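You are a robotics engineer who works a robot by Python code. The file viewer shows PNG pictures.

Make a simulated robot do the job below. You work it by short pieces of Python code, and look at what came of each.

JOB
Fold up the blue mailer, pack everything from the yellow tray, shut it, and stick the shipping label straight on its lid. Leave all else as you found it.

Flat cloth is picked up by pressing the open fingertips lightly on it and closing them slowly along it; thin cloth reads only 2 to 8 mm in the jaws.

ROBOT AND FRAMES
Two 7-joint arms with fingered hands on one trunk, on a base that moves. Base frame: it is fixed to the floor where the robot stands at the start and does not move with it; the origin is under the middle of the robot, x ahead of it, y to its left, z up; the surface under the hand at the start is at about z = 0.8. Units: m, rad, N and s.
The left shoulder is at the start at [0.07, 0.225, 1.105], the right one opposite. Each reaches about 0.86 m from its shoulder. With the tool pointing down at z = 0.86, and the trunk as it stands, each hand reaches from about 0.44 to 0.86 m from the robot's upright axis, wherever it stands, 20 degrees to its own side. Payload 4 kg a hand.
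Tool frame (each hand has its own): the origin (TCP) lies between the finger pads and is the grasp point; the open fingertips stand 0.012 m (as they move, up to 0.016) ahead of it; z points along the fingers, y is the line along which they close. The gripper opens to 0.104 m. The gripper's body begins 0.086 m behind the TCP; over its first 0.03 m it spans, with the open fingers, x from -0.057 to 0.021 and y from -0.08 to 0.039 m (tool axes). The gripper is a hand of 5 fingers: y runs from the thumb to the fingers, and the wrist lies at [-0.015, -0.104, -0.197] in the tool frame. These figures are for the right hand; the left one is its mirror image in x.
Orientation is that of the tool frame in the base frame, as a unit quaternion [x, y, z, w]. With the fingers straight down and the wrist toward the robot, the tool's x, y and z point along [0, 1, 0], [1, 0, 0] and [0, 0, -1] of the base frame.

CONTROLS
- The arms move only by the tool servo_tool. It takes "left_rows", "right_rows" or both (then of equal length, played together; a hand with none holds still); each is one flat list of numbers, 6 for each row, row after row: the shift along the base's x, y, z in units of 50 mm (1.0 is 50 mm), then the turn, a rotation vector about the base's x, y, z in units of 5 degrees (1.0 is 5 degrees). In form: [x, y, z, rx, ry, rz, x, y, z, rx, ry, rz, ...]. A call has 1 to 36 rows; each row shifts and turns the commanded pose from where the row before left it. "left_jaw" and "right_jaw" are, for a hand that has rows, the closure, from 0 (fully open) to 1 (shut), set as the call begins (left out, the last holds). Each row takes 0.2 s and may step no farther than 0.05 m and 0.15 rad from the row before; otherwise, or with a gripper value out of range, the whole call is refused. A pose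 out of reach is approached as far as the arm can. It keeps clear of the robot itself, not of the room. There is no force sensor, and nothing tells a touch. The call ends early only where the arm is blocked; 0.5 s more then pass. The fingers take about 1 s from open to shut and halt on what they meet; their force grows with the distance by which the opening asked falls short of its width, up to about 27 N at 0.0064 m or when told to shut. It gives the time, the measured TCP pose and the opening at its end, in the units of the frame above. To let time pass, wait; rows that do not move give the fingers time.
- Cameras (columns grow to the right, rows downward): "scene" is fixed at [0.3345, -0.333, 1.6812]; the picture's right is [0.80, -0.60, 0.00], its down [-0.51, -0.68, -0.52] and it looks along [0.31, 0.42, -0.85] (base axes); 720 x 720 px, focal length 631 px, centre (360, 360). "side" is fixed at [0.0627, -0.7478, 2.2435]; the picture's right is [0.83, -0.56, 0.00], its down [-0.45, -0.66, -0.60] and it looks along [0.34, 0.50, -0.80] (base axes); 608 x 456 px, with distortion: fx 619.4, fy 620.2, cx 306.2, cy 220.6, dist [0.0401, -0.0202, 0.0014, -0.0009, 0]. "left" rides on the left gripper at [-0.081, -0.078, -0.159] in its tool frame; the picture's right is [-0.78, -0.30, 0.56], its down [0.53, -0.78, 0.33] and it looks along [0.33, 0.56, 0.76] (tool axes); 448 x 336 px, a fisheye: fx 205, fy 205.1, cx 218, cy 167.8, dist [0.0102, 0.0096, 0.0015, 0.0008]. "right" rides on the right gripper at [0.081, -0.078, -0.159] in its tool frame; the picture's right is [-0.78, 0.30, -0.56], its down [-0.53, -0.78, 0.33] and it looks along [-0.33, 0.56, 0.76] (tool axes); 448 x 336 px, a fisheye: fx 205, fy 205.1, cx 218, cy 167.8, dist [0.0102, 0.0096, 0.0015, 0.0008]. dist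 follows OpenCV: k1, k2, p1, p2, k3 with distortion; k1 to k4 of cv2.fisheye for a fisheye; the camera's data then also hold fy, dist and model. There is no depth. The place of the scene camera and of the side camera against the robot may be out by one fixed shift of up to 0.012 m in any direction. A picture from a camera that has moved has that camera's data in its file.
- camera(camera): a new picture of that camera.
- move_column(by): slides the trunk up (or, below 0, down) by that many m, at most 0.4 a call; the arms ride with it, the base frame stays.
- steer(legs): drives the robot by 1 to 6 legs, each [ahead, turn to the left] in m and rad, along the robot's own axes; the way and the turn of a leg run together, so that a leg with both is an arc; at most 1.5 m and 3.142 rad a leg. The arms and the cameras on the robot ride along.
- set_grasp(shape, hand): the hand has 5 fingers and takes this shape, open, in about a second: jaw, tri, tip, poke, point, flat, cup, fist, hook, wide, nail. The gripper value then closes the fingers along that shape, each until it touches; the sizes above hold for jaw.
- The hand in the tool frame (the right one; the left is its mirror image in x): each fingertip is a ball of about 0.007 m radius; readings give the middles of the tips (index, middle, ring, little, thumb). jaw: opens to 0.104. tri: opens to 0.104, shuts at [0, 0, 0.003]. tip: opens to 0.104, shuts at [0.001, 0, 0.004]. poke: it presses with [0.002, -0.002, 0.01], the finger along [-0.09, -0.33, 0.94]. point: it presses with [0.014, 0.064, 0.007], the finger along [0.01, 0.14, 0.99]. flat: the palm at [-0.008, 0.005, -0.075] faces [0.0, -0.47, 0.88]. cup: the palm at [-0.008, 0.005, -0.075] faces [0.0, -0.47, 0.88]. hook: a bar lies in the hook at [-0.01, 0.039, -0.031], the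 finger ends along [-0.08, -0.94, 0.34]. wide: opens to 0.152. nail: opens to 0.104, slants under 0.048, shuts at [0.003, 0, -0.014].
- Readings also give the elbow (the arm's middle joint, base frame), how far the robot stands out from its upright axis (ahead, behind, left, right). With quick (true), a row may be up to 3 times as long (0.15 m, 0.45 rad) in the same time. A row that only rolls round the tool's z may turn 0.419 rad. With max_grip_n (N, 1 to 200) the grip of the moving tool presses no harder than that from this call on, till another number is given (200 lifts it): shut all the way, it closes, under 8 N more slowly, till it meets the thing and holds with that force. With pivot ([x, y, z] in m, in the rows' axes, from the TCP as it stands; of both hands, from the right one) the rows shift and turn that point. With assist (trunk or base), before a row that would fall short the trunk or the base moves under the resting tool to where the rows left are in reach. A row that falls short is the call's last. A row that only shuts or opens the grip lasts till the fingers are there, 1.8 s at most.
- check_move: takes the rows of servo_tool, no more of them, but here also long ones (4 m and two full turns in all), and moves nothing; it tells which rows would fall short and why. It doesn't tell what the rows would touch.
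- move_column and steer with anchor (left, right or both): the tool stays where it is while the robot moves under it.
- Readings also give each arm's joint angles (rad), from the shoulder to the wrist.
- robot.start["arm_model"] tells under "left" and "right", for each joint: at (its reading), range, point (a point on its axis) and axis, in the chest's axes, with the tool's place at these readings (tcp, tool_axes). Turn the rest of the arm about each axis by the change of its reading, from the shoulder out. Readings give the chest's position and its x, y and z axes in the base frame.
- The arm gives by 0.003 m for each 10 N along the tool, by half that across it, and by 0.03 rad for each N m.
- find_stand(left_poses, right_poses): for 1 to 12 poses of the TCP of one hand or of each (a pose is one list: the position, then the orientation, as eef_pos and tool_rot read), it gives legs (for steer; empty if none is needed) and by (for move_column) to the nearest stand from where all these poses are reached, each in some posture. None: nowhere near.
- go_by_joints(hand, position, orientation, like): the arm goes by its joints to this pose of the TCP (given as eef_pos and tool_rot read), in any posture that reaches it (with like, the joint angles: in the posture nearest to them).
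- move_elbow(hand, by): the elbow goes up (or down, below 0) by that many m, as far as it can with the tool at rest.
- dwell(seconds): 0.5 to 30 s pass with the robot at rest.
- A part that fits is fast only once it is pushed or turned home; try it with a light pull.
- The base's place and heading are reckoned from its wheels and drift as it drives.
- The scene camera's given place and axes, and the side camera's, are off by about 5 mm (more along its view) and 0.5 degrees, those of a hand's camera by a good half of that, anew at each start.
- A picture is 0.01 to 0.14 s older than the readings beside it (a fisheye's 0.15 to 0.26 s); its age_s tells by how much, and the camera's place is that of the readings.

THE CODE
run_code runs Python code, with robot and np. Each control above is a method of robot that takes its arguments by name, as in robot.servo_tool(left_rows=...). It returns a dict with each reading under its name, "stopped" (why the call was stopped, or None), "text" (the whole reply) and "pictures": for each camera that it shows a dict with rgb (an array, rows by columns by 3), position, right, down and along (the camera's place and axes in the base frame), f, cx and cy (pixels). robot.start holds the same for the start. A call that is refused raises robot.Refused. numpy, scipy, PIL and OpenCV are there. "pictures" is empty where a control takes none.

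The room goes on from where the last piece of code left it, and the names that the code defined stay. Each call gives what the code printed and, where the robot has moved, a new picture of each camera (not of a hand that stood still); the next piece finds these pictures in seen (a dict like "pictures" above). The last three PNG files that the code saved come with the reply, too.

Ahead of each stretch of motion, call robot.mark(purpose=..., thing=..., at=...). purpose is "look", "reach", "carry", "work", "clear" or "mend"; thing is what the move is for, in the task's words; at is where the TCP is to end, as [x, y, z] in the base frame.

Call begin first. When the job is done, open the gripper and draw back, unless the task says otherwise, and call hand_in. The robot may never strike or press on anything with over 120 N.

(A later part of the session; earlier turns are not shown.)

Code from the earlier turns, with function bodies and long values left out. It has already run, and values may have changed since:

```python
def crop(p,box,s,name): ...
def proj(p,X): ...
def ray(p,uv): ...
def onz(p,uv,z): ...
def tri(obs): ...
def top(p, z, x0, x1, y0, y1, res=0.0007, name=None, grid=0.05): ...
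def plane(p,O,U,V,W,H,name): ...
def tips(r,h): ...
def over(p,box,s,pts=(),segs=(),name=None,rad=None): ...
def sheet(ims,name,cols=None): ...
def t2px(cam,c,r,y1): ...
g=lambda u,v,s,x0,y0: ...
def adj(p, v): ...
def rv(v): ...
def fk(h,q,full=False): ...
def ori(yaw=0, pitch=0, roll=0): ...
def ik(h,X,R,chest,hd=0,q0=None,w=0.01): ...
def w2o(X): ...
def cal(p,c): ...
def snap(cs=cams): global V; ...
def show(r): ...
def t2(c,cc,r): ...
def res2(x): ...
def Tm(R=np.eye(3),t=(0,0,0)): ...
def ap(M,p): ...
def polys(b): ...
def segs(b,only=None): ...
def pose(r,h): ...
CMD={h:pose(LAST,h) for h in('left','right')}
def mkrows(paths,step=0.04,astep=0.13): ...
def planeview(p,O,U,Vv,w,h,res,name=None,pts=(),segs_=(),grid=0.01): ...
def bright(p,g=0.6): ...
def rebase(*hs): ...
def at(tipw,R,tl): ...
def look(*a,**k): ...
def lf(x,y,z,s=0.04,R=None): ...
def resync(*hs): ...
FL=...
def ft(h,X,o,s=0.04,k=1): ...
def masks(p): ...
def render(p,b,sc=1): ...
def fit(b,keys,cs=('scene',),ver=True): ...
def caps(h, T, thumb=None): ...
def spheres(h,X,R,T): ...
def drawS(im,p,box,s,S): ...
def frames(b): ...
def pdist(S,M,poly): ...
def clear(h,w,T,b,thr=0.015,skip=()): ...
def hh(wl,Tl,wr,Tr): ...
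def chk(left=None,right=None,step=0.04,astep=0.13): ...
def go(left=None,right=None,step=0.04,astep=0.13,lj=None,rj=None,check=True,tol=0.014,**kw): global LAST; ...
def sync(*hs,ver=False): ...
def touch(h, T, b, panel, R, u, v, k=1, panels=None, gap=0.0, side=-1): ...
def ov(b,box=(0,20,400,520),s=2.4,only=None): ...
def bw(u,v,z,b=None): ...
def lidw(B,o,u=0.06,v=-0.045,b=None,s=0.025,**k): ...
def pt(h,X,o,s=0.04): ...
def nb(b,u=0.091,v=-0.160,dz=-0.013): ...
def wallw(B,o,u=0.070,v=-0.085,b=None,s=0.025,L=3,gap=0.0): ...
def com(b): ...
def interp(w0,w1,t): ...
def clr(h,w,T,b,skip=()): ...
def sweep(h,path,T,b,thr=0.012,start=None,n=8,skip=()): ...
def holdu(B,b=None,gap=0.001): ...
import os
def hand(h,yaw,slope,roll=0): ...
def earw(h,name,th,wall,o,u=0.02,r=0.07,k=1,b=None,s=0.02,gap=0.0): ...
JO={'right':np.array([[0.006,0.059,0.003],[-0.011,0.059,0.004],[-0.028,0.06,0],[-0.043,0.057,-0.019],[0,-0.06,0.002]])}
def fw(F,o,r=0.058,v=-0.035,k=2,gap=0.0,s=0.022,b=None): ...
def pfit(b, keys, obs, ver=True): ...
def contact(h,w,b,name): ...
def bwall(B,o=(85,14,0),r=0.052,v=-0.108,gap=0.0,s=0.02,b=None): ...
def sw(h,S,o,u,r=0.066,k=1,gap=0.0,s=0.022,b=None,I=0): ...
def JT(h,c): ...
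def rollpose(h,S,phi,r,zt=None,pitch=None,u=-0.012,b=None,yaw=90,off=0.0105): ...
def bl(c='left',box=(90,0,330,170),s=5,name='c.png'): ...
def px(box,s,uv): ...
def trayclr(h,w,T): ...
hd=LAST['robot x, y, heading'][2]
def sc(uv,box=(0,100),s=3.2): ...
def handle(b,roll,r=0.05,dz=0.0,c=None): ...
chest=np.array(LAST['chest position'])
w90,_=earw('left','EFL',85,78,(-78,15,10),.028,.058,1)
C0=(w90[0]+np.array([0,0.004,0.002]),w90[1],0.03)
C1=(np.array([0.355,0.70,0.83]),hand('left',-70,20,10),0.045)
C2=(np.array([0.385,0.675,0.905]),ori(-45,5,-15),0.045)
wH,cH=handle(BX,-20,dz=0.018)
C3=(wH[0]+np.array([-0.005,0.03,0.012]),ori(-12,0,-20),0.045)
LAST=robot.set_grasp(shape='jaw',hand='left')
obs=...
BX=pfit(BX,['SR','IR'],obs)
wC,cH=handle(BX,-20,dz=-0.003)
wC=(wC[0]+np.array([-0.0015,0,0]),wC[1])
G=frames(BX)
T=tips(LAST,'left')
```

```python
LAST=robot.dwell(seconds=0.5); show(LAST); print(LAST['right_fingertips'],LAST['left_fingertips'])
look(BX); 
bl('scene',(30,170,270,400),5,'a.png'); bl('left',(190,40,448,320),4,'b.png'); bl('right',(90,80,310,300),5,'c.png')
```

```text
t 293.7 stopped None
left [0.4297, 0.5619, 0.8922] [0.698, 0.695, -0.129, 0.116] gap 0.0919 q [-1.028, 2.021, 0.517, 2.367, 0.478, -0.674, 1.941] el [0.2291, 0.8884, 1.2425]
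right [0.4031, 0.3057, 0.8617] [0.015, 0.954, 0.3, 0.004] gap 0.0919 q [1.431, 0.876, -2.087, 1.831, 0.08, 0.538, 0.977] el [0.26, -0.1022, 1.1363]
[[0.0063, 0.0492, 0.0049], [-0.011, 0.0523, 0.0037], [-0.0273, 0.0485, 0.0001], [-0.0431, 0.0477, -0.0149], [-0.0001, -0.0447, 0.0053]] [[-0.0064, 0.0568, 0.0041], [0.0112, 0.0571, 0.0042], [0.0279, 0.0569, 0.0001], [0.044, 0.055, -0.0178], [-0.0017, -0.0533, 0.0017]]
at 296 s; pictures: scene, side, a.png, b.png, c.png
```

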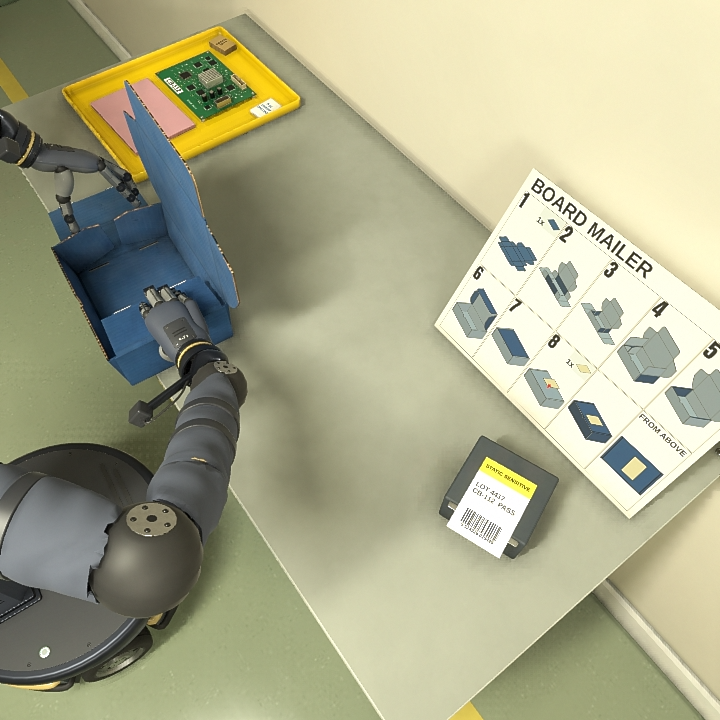

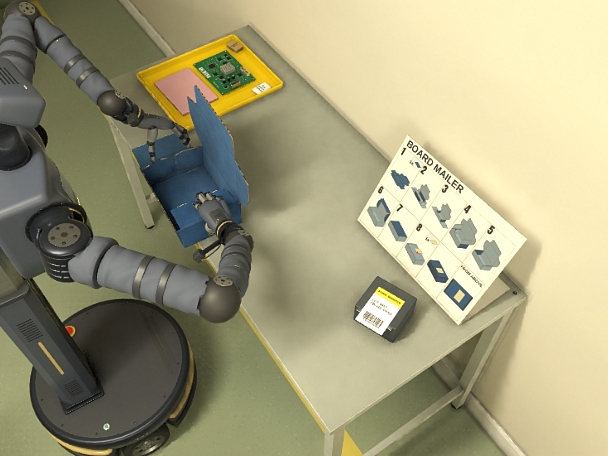

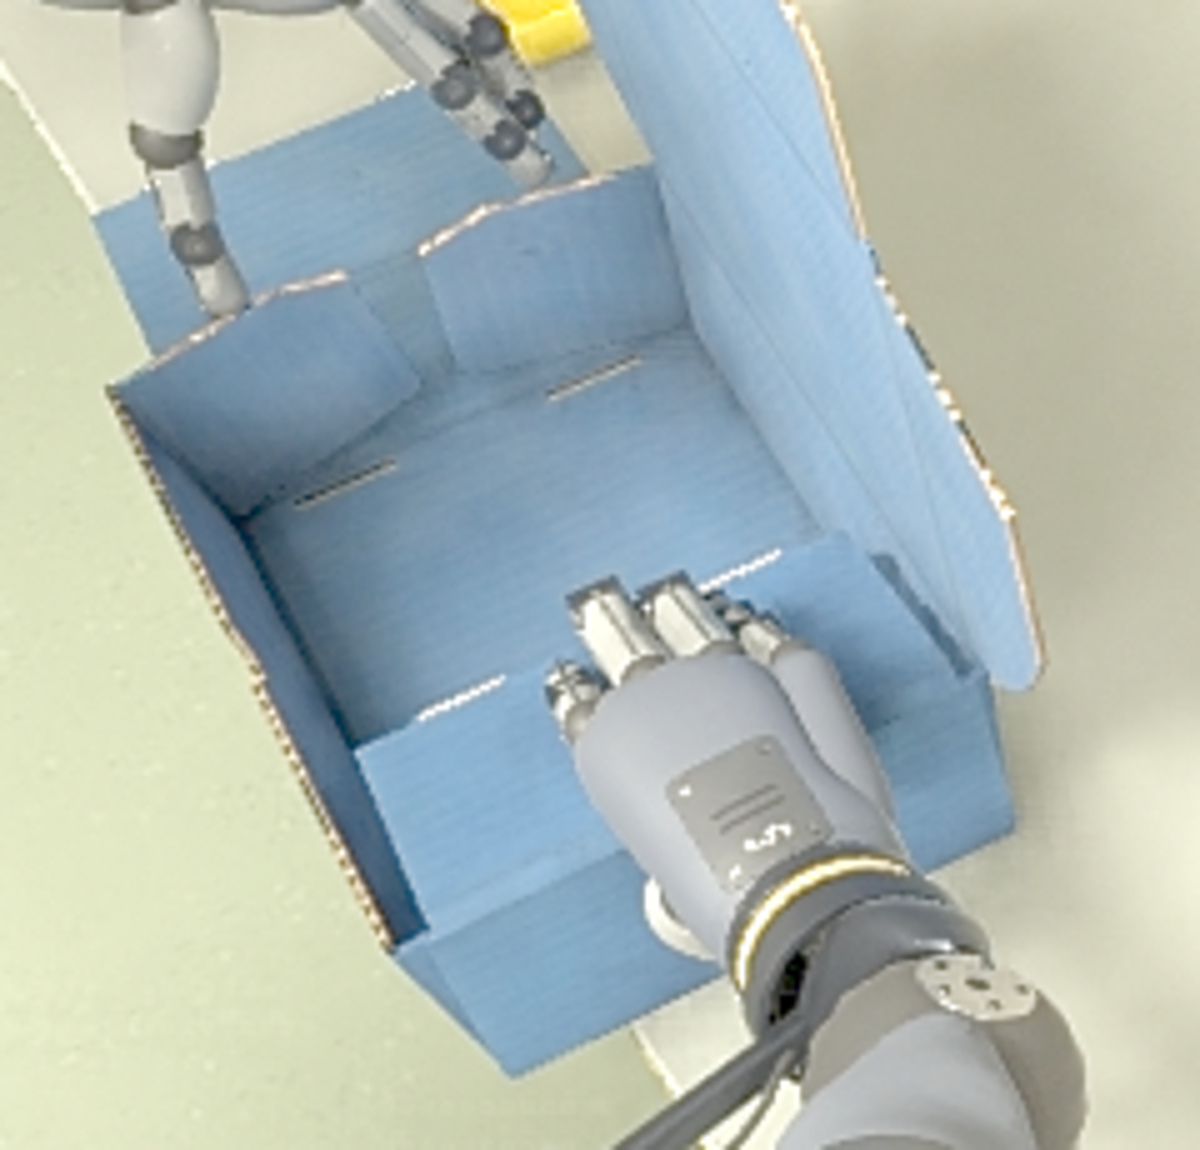

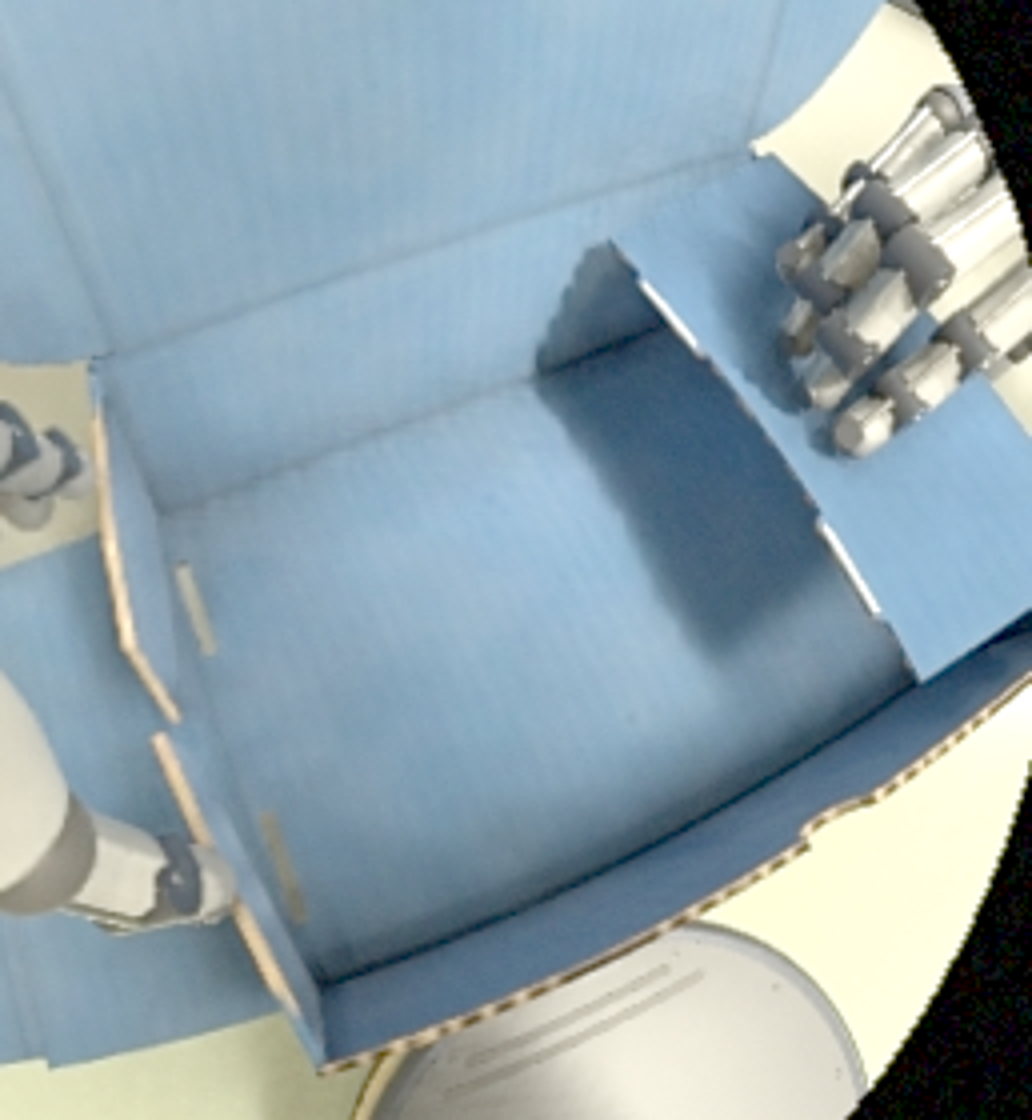

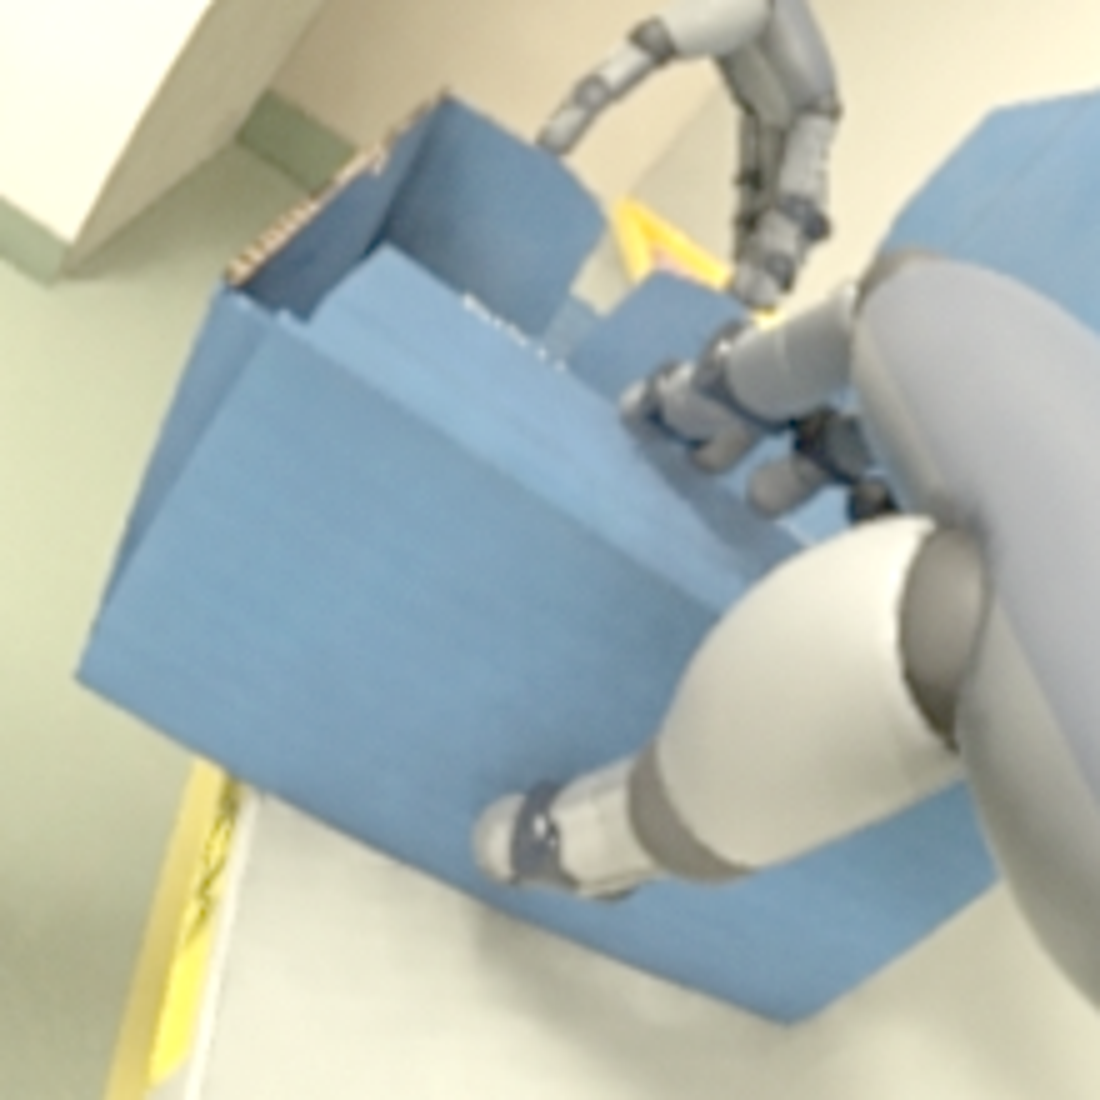

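```python
S_=lambda uv:px((30,170),5,uv); L_=lambda uv:px((190,40),4,uv); R_=lambda uv:px((90,80),5,uv)
obs=[('scene','floor',(-0.0896,-0.1345),S_((513,1078))),('scene','floor',(0.0896,-0.1345),S_((1013,828))),('scene','IR',(-0.086,0),S_((428,932))),('scene','IR',(-0.0835,-0.082),S_((355,750))),('scene','IR',(0.0835,-0.082),S_((843,533))),
('scene','F',(-0.082,-0.1315),S_((392,950))),('scene','F',(-0.082,0.1315),S_((108,388))),('scene','B',(0.0833,0.1315),S_((655,165))),('scene','EFL',(-0.003,0.085),S_((420,385))),('scene','EFL',(-0.064,0.085),S_((345,275))),('scene','EBL',(0.003,0.085),S_((455,370))),('scene','EBL',(0.064,0.085),S_((422,250))),
('scene','floor',(-0.0896,0.1315),S_((243,518))),('scene','floor',(0.0896,0.1315),S_((692,325))),
('left','IR',(0.0835,-0.082),L_((608,240))),('left','IR',(-0.0835,-0.082),L_((918,682))),('left','F',(-0.082,0.1315),L_((322,1072))),('left','B',(0.0833,0.1315),L_((95,362))),('left','B',(0.0833,-0.1315),L_((757,152))),('left','EFL',(-0.003,0.085),L_((160,738))),('left','EBL',(0.003,0.085),L_((178,720))),
('right','floor',(-0.0896,-0.1345),R_((75,678))),('right','floor',(0.0896,-0.1345),R_((790,1025))),('right','SR',(-0.0896,-0.0845),R_((275,322))),('right','IR',(-0.0835,-0.082),R_((385,243))),('right','F',(-0.082,-0.1315),R_((228,278)))]
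BX=pfit(dict(BX,IR=100,SR=92),['x','y','yaw','F','B','SR','IR','EFL','EBL'],obs); BX['L']=7
G=frames(BX);Fi=np.linalg.inv(G['floor']);Ii=np.linalg.inv(G['IR'])
for e in(90,95,100,105,110,115):
    G=frames(dict(BX,EFR=e,EBR=e)); print(e,[np.round(ap(Ii,ap(G[n],(sg*0.076,-0.06,0))),4) for n,sg in(('EFR',-1),('EBR',1))])
print(np.round(ap(Ii,tips(LAST,'right')),4)); print(np.round(ap(Fi,tips(LAST,'right')),4))
ov(BX,(0,100,300,400),3.2)
```

```text
{'x': 0.4216, 'y': 0.419, 'yaw': -4.045, 'F': 82.4381, 'B': 86.1395, 'SR': 90.5034, 'IR': 99.6671, 'EFL': 78.9319, 'EBL': 80.3756} [-0.4 -0.4  0.7  0.5 -0.3 -3.8  0.2 -0.3  0.7 -1.  -0.3  0.5  0.4 -1.2  0.3 -1.8  0.9 -1.9  0.1 -1.7  2.3  0.9  0.2  0.4 -2.   1.1  1.7  0.1  0.8 -1.5  0.9
 -1.  -2.5 -0.9 -2.2  0.8  0.5 -1.7  4.2  5.4 -0.9  0.7 -1.  -0.1 -1.5  0.9  0.2 -0.1 -0.7  2.1 -3.4  2.9]
90 [array([-0.0401,  0.0013,  0.0053]), array([0.0349, 0.0007, 0.0086])]
95 [array([-0.0403, -0.0039,  0.0044]), array([ 0.0351, -0.0044,  0.0077])]
100 [array([-0.041 , -0.009 ,  0.0036]), array([ 0.0358, -0.0096,  0.0068])]
105 [array([-0.0421, -0.014 ,  0.0028]), array([ 0.0369, -0.0146,  0.006 ])]
110 [array([-0.0437, -0.019 ,  0.0021]), array([ 0.0385, -0.0195,  0.0052])]
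115 [array([-0.0457, -0.0238,  0.0015]), array([ 0.0405, -0.0243,  0.0045])]
[[-0.0184 -0.0575 -0.0069]
 [-0.0012 -0.0596 -0.0101]
 [ 0.0153 -0.055  -0.01  ]
 [ 0.0314 -0.0444 -0.0201]
 [-0.0091  0.0082  0.0598]]
[[-0.0184 -0.0714  0.0848]
 [-0.0012 -0.0689  0.0876]
 [ 0.0153 -0.0734  0.0883]
 [ 0.0314 -0.082   0.1002]
 [-0.0091 -0.1479  0.0308]]
at 296 s; pictures: a.png, b.png
```

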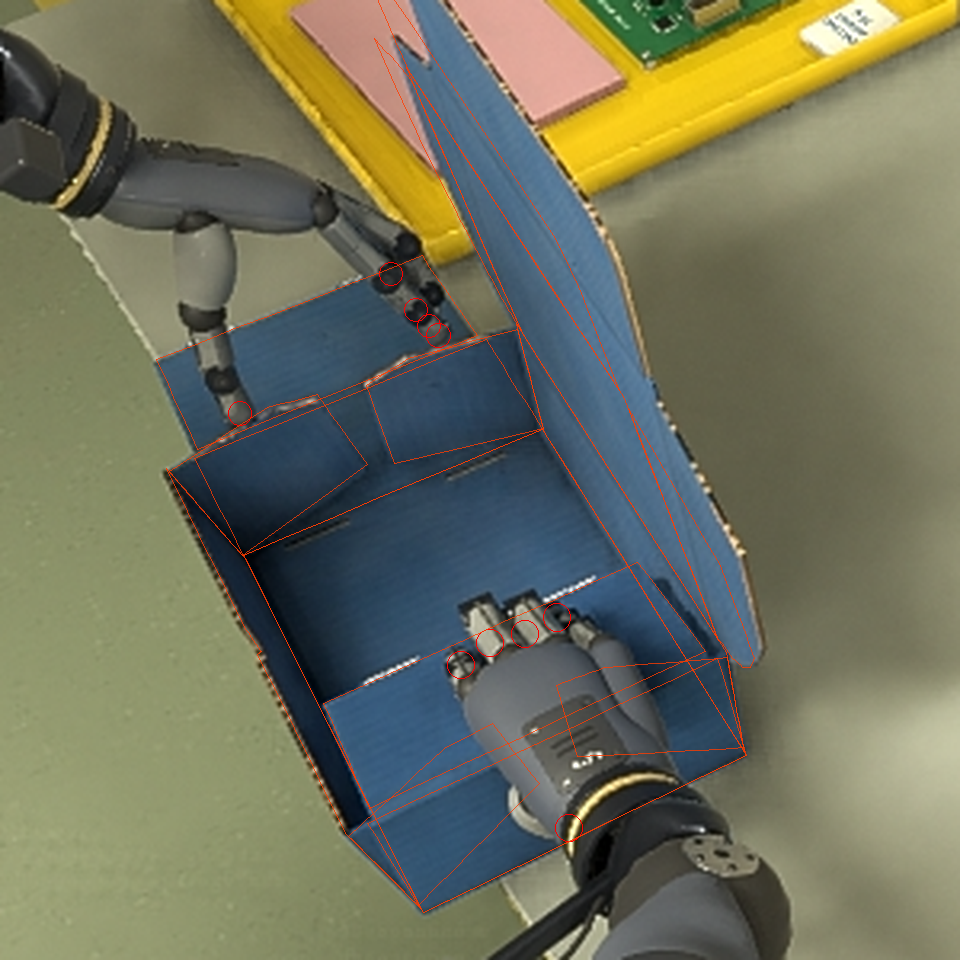

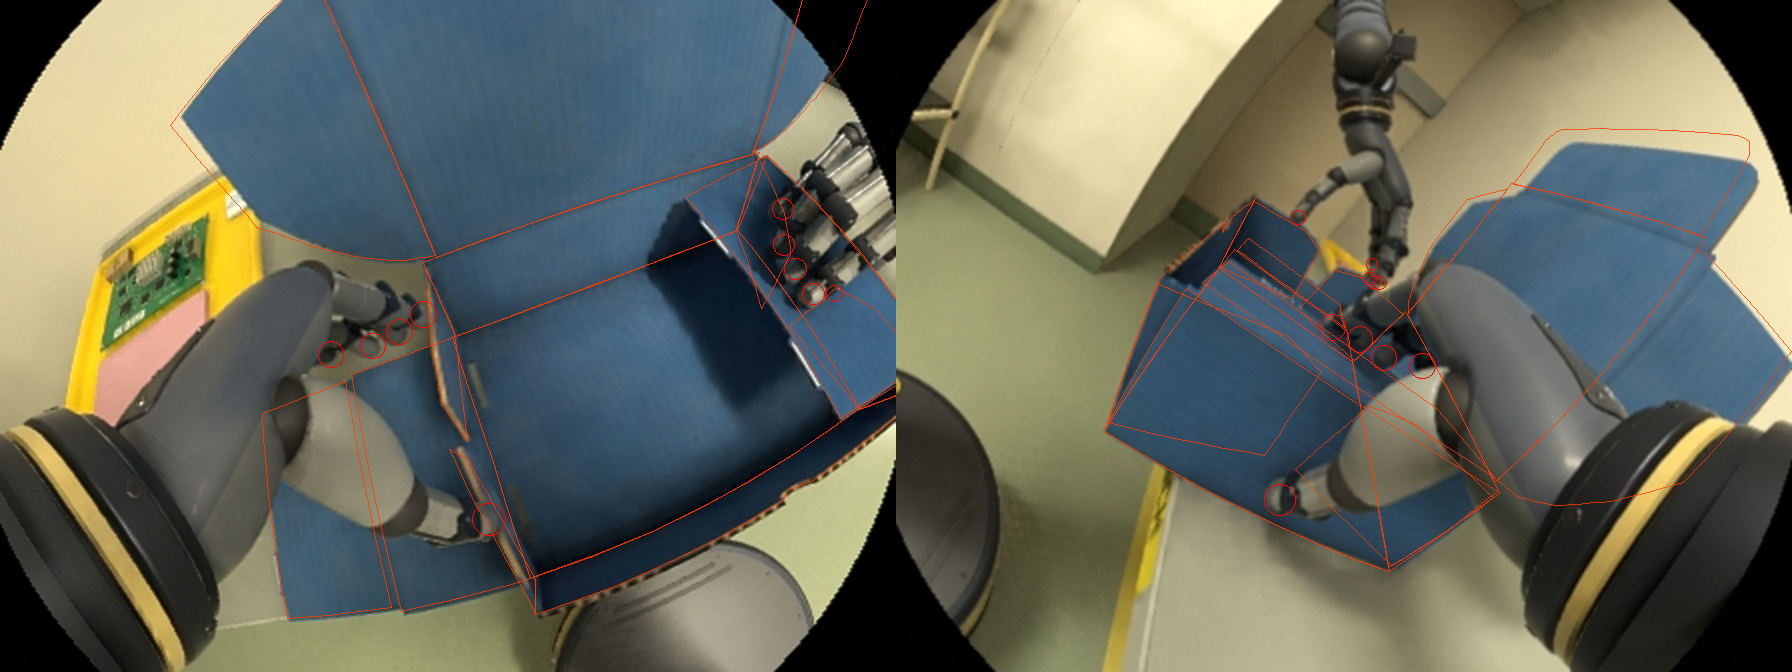

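```python
BX['L']=3
be=dict(BX,F=90,B=90,EFL=80,EBL=80)
wE,cE=handle(be,-20,dz=-0.0045); wE=(wE[0]+np.array([-0.0015,0,0]),CMD['left'][1])
print(wE[0],cE,CMD['left'][0])
wM=((wE[0]+CMD['left'][0])/2,wE[1],0.003)
robot.mark(purpose='work',thing='left ears of the mailer',at=[float(x) for x in wE[0]])
go(left=[wM],lj=0.2)
go(left=[wE+(0.003,),wE],lj=0.34)
print(LAST['left_fingertips'],LAST['right_fingertips'],LAST['right_eef_pos'])
look(be); ov(be,(0,100,300,400),3.2); bl('left',(190,40,448,320),4,'c.png')
```

```text
[0.4305 0.5626 0.8817] 0.36808437789635307 [0.4283 0.5634 0.8908]
2 rows: every row is in reach
left t 298.9 pos [0.43   0.5625 0.8875] err mm [ 0.6 -0.5  1.3] deg [-0.2  0.   0.1] gap 0.0854 q [-1.021, 2.058, 0.478, 2.354, 0.429, -0.654, 2.007] el [0.2324, 0.8799, 1.2445]
3 rows: every row is in reach
left t 300.8 pos [0.4337 0.5627 0.8834] err mm [3.2 0.1 1.7] deg [-0.1 -0.4  0.2] gap 0.0582 q [-1.0, 2.098, 0.433, 2.347, 0.37, -0.637, 2.087] el [0.2426, 0.8726, 1.2528]
[[-0.0057, 0.0381, 0.0037], [0.0114, 0.0387, 0.0041], [0.0284, 0.0416, 0.0007], [0.0419, 0.0403, -0.0114], [-0.0017, -0.033, 0.003]] [[0.0057, 0.051, 0.0053], [-0.011, 0.0523, 0.0037], [-0.0273, 0.0485, 0.0001], [-0.0431, 0.0477, -0.0149], [-0.0001, -0.0447, 0.0053]] [0.4031, 0.3054, 0.862]
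at 304 s; pictures: scene, left, side, a.png, b.png, c.png
```

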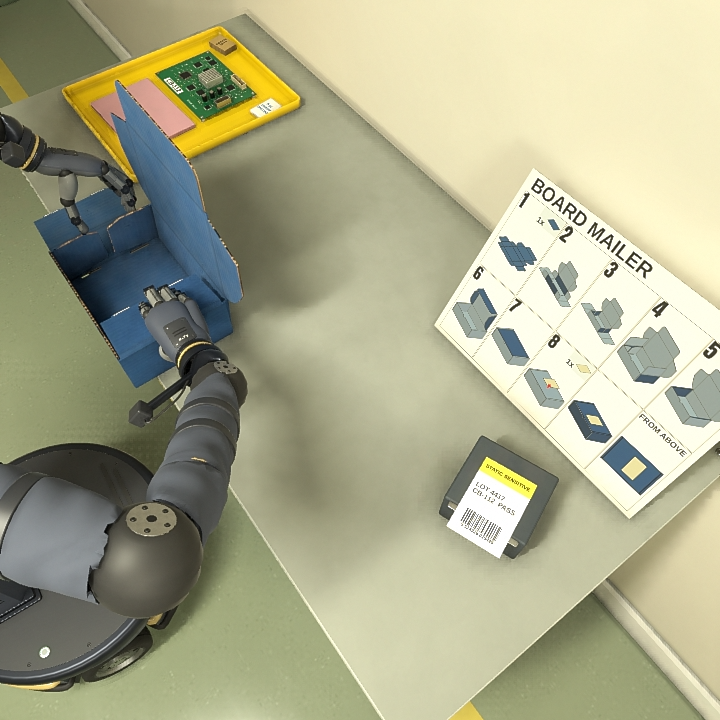

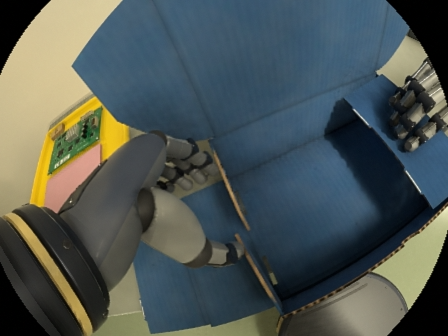

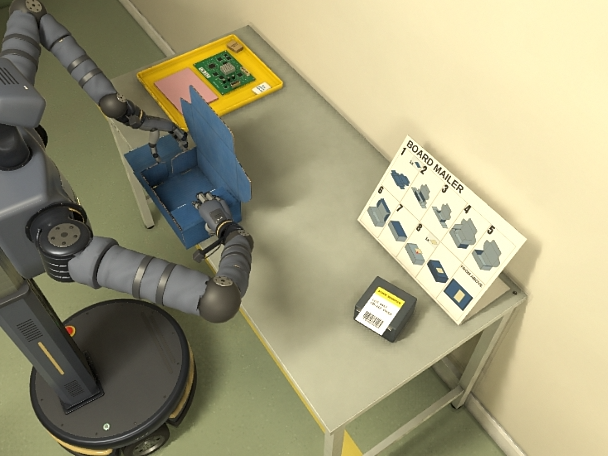

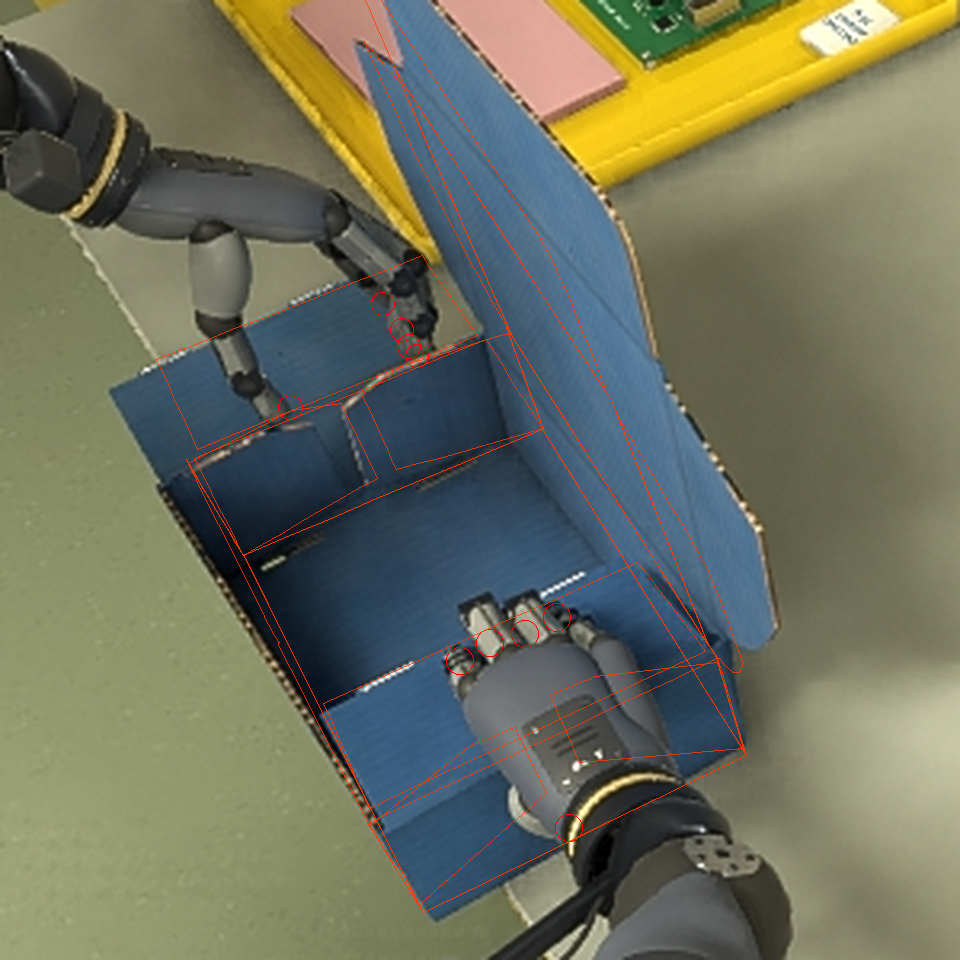

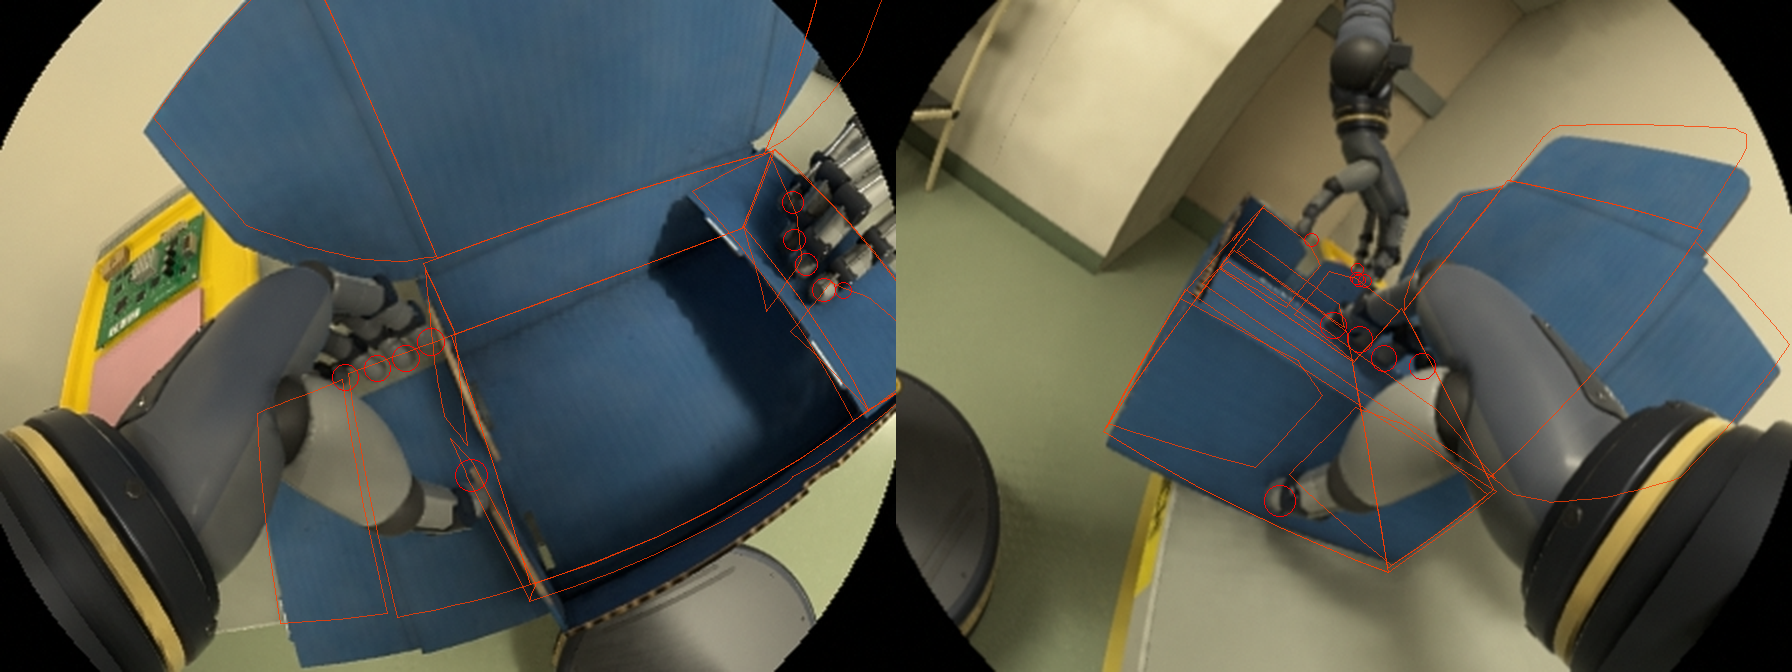

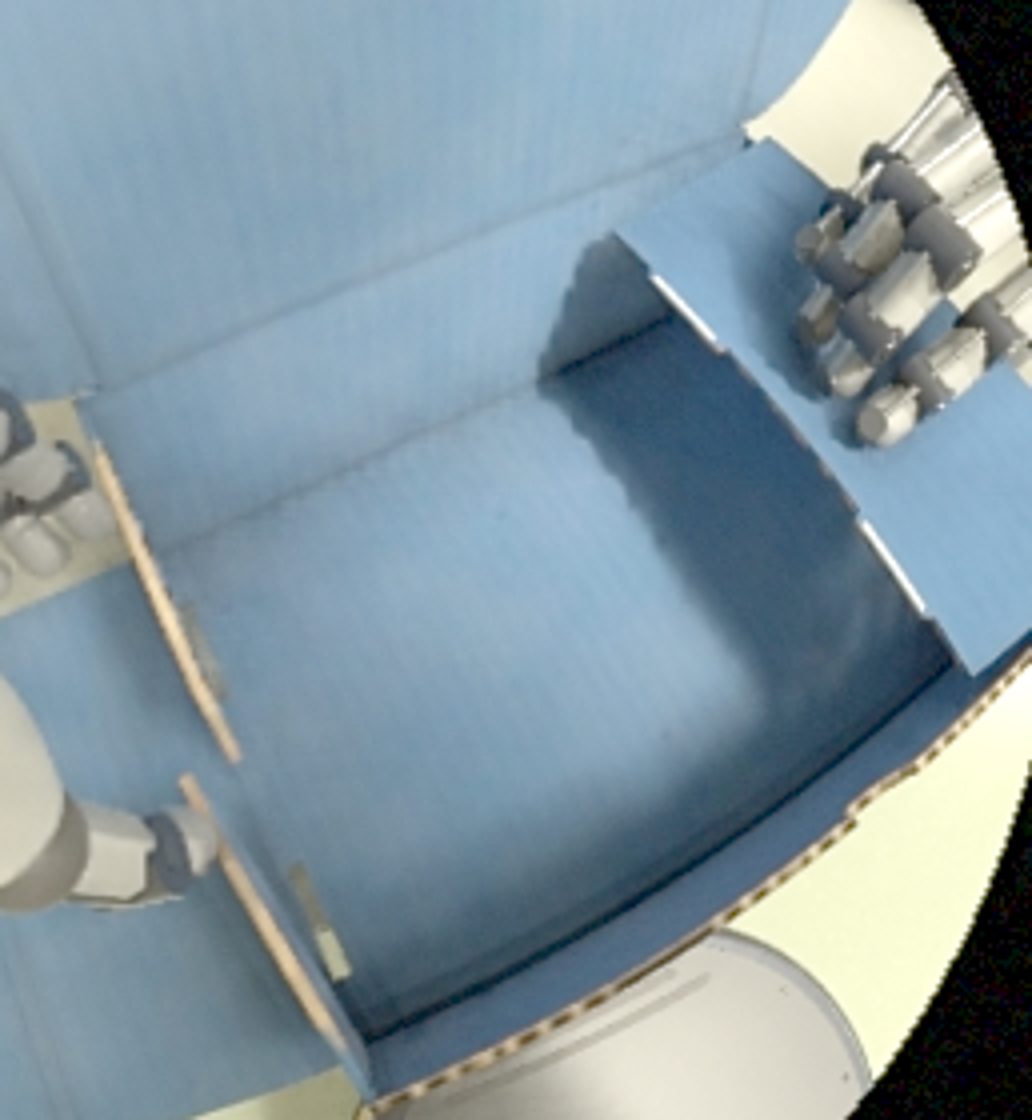

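```python
def Rb(uv): return ((uv[0]-896)/2-.5,uv[1]/2-.5)
def Lb(uv): return (uv[0]/2-.5,uv[1]/2-.5)
obs=[('scene','floor',(-0.0896,-0.1345),sc((437,920))),('scene','floor',(0.0896,-0.1345),sc((742,748))),('scene','IL',(-0.0835,0.082),sc((110,393))),('scene','F',(-0.082,0.1315),sc((160,487))),('scene','F',(-0.082,-0.1315),sc((380,828))),
('scene','EBL',(0.064,0.085),sc((345,408))),('scene','EBL',(0.003,0.085),sc((365,483))),
('left','IR',(0.0835,-0.082),L_((613,233))),('left','IR',(-0.0835,-0.082),L_((972,675))),('left','F',(-0.082,0.1315),L_((368,1108))),('left','B',(0.0833,0.1315),L_((78,398))),('left','B',(0.0833,-0.1315),L_((748,132))),('left','EFL',(-0.003,0.085),L_((187,778))),('left','EBL',(0.003,0.085),L_((238,760))),('left','floor',(-0.0896,0.1315),L_((370,1045))),('left','IL',(-0.0835,0.082),Lb((300,668))),
('right','floor',(-0.0896,-0.1345),Rb((1106,443))),('right','floor',(0.0896,-0.1345),Rb((1385,572))),('right','SR',(-0.0896,-0.0845),Rb((1183,305)))]
BX=pfit(dict(be,yaw=1,tilt=0.5),['x','y','yaw','tilt','F','B','SR','IR','EFL','EBL'],obs)
G=frames(BX);Fi=np.linalg.inv(G['floor']);Ii=np.linalg.inv(G['IR'])
print(np.round(ap(Ii,tips(LAST,'right')),4)); print(np.round(ap(Fi,tips(LAST,'right')),4));T=tips(LAST,'left')
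print(np.round(ap(np.linalg.inv(G['EFL']),T[4]),4),np.round(ap(np.linalg.inv(G['EBL']),T[:3]),4))
ov(BX,(0,100,300,400),3.2); bl('right',(90,80,310,300),5,'c.png')
```

```text
{'x': 0.4147, 'y': 0.4174, 'yaw': 0.1796, 'tilt': -0.6045, 'F': 88.3748, 'B': 83.8516, 'SR': 89.7116, 'IR': 100.9404, 'EFL': 80.0361, 'EBL': 88.5502} [-0.5  0.5  1.9 -0.   0.9 -1.8 -0.6 -1.1 -0.8  1.7  1.3 -0.1  2.5  1.7  1.9  0.3 -0.2 -0.5  0.   0.1 -0.  -0.6  0.6 -0.7  5.5  8.9 -1.8  0.  -3.2  0.5 -0.4
 -2.8 -1.3  1.4  2.  -2.   3.  -0.4]
[[-0.0171 -0.0628 -0.0098]
 [-0.0004 -0.062  -0.0119]
 [ 0.0157 -0.0562 -0.0118]
 [ 0.0311 -0.0444 -0.0218]
 [-0.0133  0.0044  0.0585]]
[[-0.0171 -0.067   0.0862]
 [-0.0004 -0.0674  0.0885]
 [ 0.0157 -0.0731  0.0894]
 [ 0.0311 -0.0828  0.1014]
 [-0.0133 -0.1456  0.0315]]
[-0.0788  0.0782  0.0022] [[ 0.0775  0.0417 -0.0057]
 [ 0.0714  0.0407 -0.0216]
 [ 0.0691  0.0378 -0.0388]]
at 304 s; pictures: a.png, b.png, c.png
```

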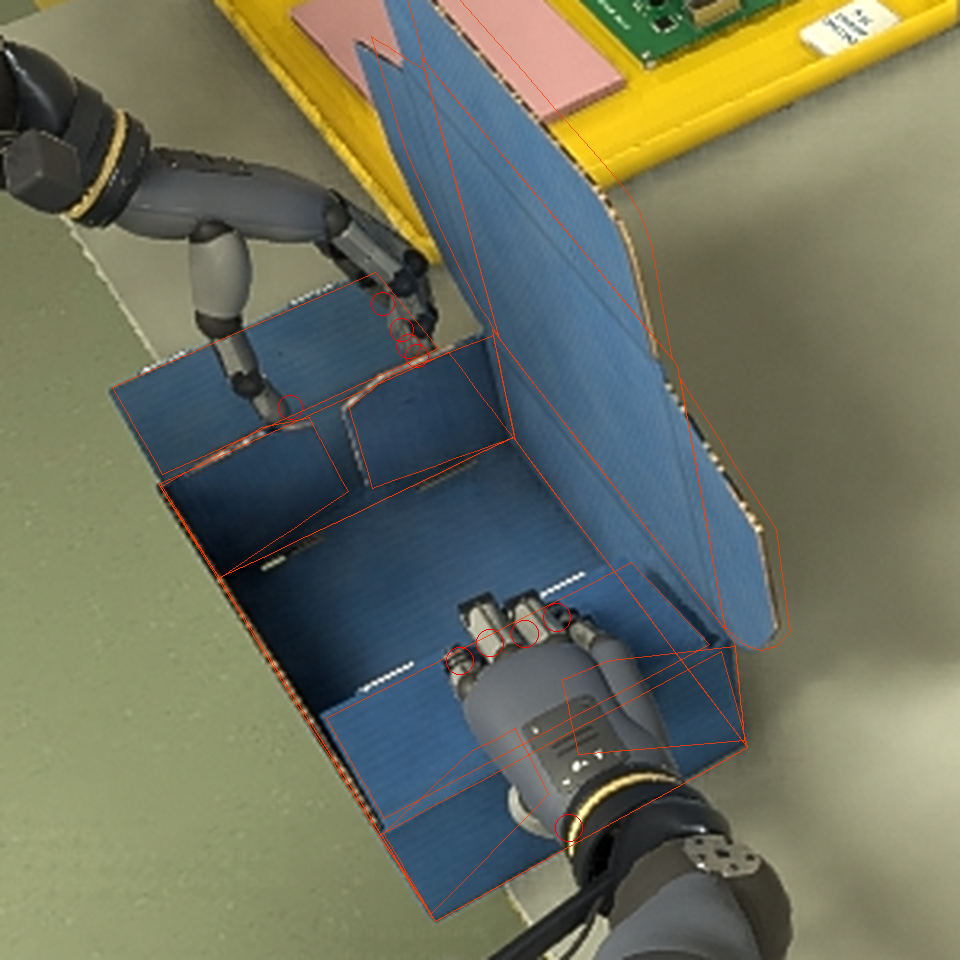

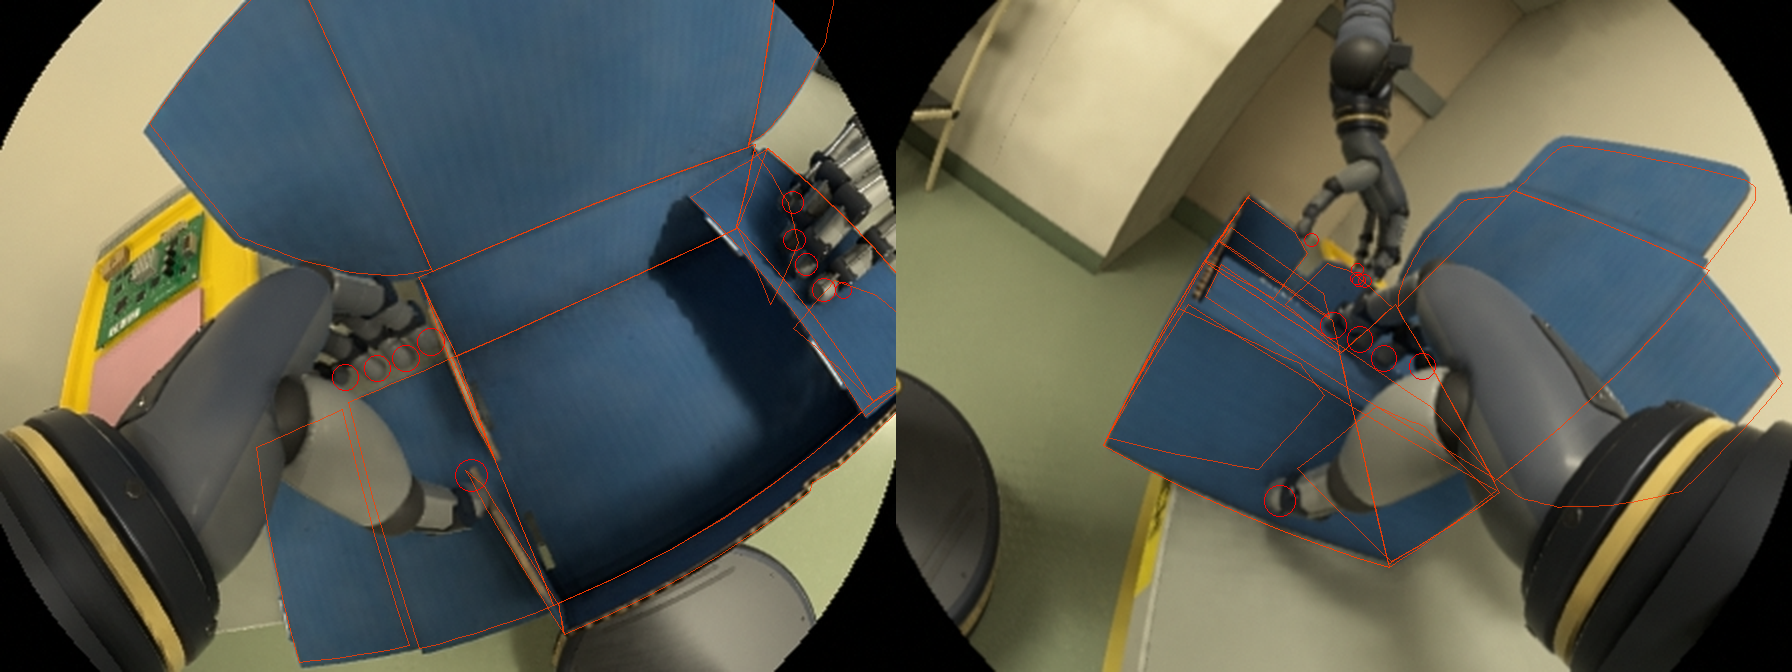

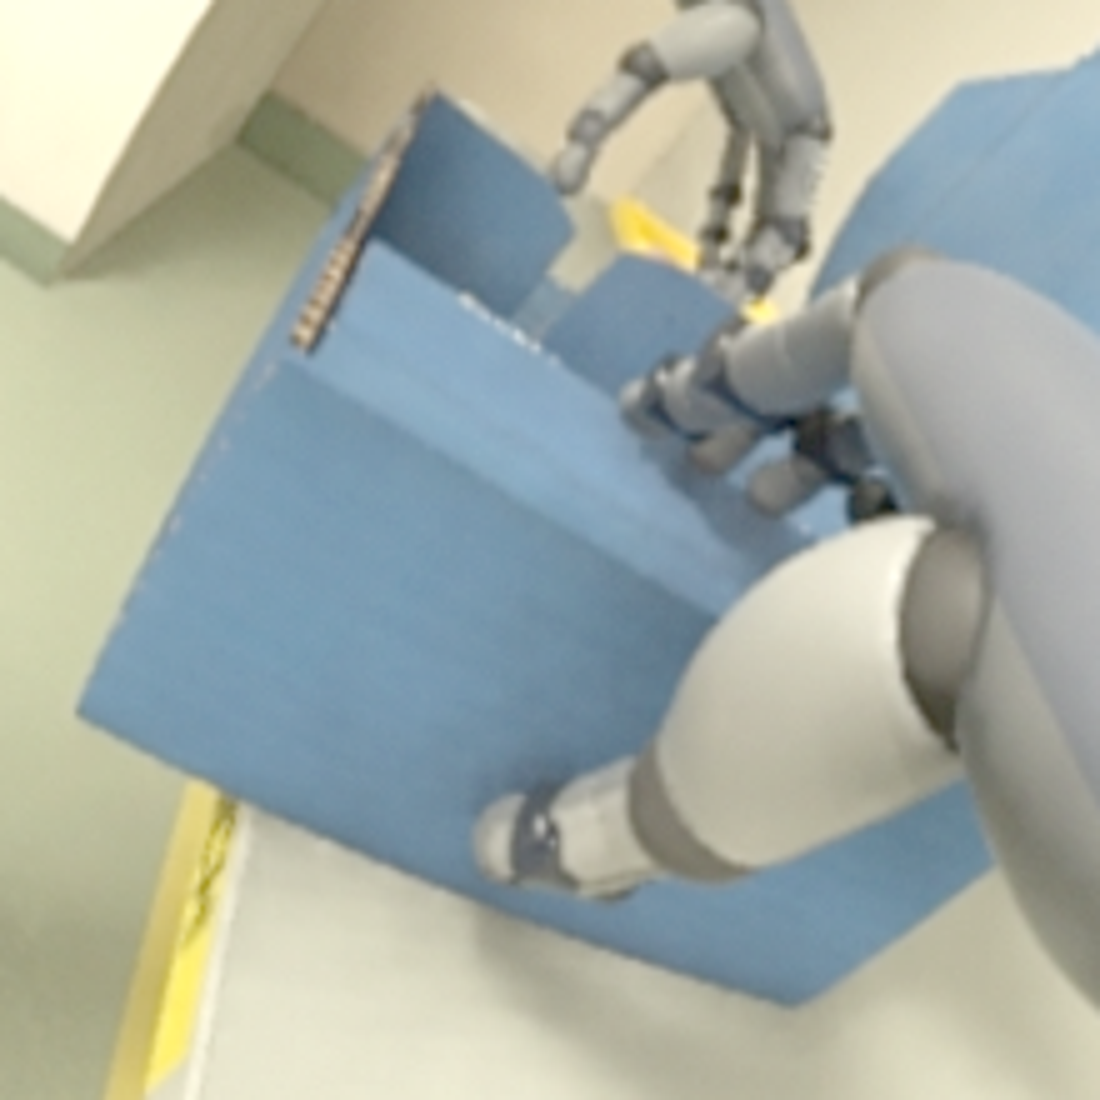

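```python
BX.update(tilt=0,B=85,L=3,EFR=92,EBR=92)
RQ=[rollpose('right',90,I,r,zt=zt,u=-0.012) for I,r,zt in((118,0.06,0.031),(136,0.057,0.032),(158,0.052,0.034),(180,0.048,0.036))]
for w,c,b,p in RQ:
    cl=clr('right',w,JT('right',c),b); print(np.round(w[0],4),round(c,2),round(p,1),{k:(round(v[0]*1e3),v[1]) for k,v in cl.items() if v[0]<0.012})
print(CMD['right'][0])
robot.mark(purpose='work',thing='right inner wall of the mailer',at=[float(x) for x in RQ[-1][0][0]])
for w,c,b,p in RQ[:2]:
    go(right=[w],rj=c,astep=0.09); print(LAST['right_fingertips'])
b=dict(BX,SR=90,IR=136)
look(b); ov(b,(0,100,300,400),3.2); bl('left',(190,40,448,320),4,'c.png')
```

```text
[0.403  0.3081 0.8537] 0.35 28.5 {'EFR': (6, 'th'), 'SR': (0, 'th'), 'IR': (2, 'f1')}
[0.4031 0.3033 0.8465] 0.51 20.1 {'EFR': (6, 'th'), 'SR': (0, 'th'), 'IR': (2, 'f1')}
[0.4031 0.295  0.8417] 0.7 11.7 {'EFR': (6, 'th'), 'SR': (0, 'th'), 'IR': (2, 'f1')}
[0.4031 0.286  0.8403] 0.89 5.3 {'EFR': (2, 'f0'), 'EBR': (3, 'f2'), 'SR': (0, 'th'), 'IR': (2, 'f0')}
[0.4018 0.3063 0.8618]
2 rows: every row is in reach
right t 306.0 pos [0.4042 0.3083 0.8523] err mm [ 1.2  0.2 -1.4] deg [ 0.4  0.1 -0. ] gap 0.0919 q [1.531, 0.815, -2.18, 1.833, 0.023, 0.492, 1.065] el [0.2763, -0.0885, 1.1511]
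[[0.0057, 0.051, 0.0053], [-0.011, 0.0523, 0.0037], [-0.0273, 0.0485, 0.0001], [-0.0431, 0.0477, -0.0149], [-0.0001, -0.0447, 0.0053]]
2 rows: every row is in reach
right t 307.7 pos [0.4035 0.3044 0.8449] err mm [ 0.4  1.1 -1.6] deg [0.4 0.1 0.1] gap 0.0919 q [1.669, 0.738, -2.316, 1.874, -0.03, 0.387, 1.18] el [0.2905, -0.0734, 1.1836]
[[0.0057, 0.051, 0.0053], [-0.011, 0.0523, 0.0037], [-0.0273, 0.0485, 0.0001], [-0.0431, 0.0477, -0.0149], [-0.0001, -0.0447, 0.0053]]
at 311 s; pictures: scene, right, side, a.png, b.png, c.png
```

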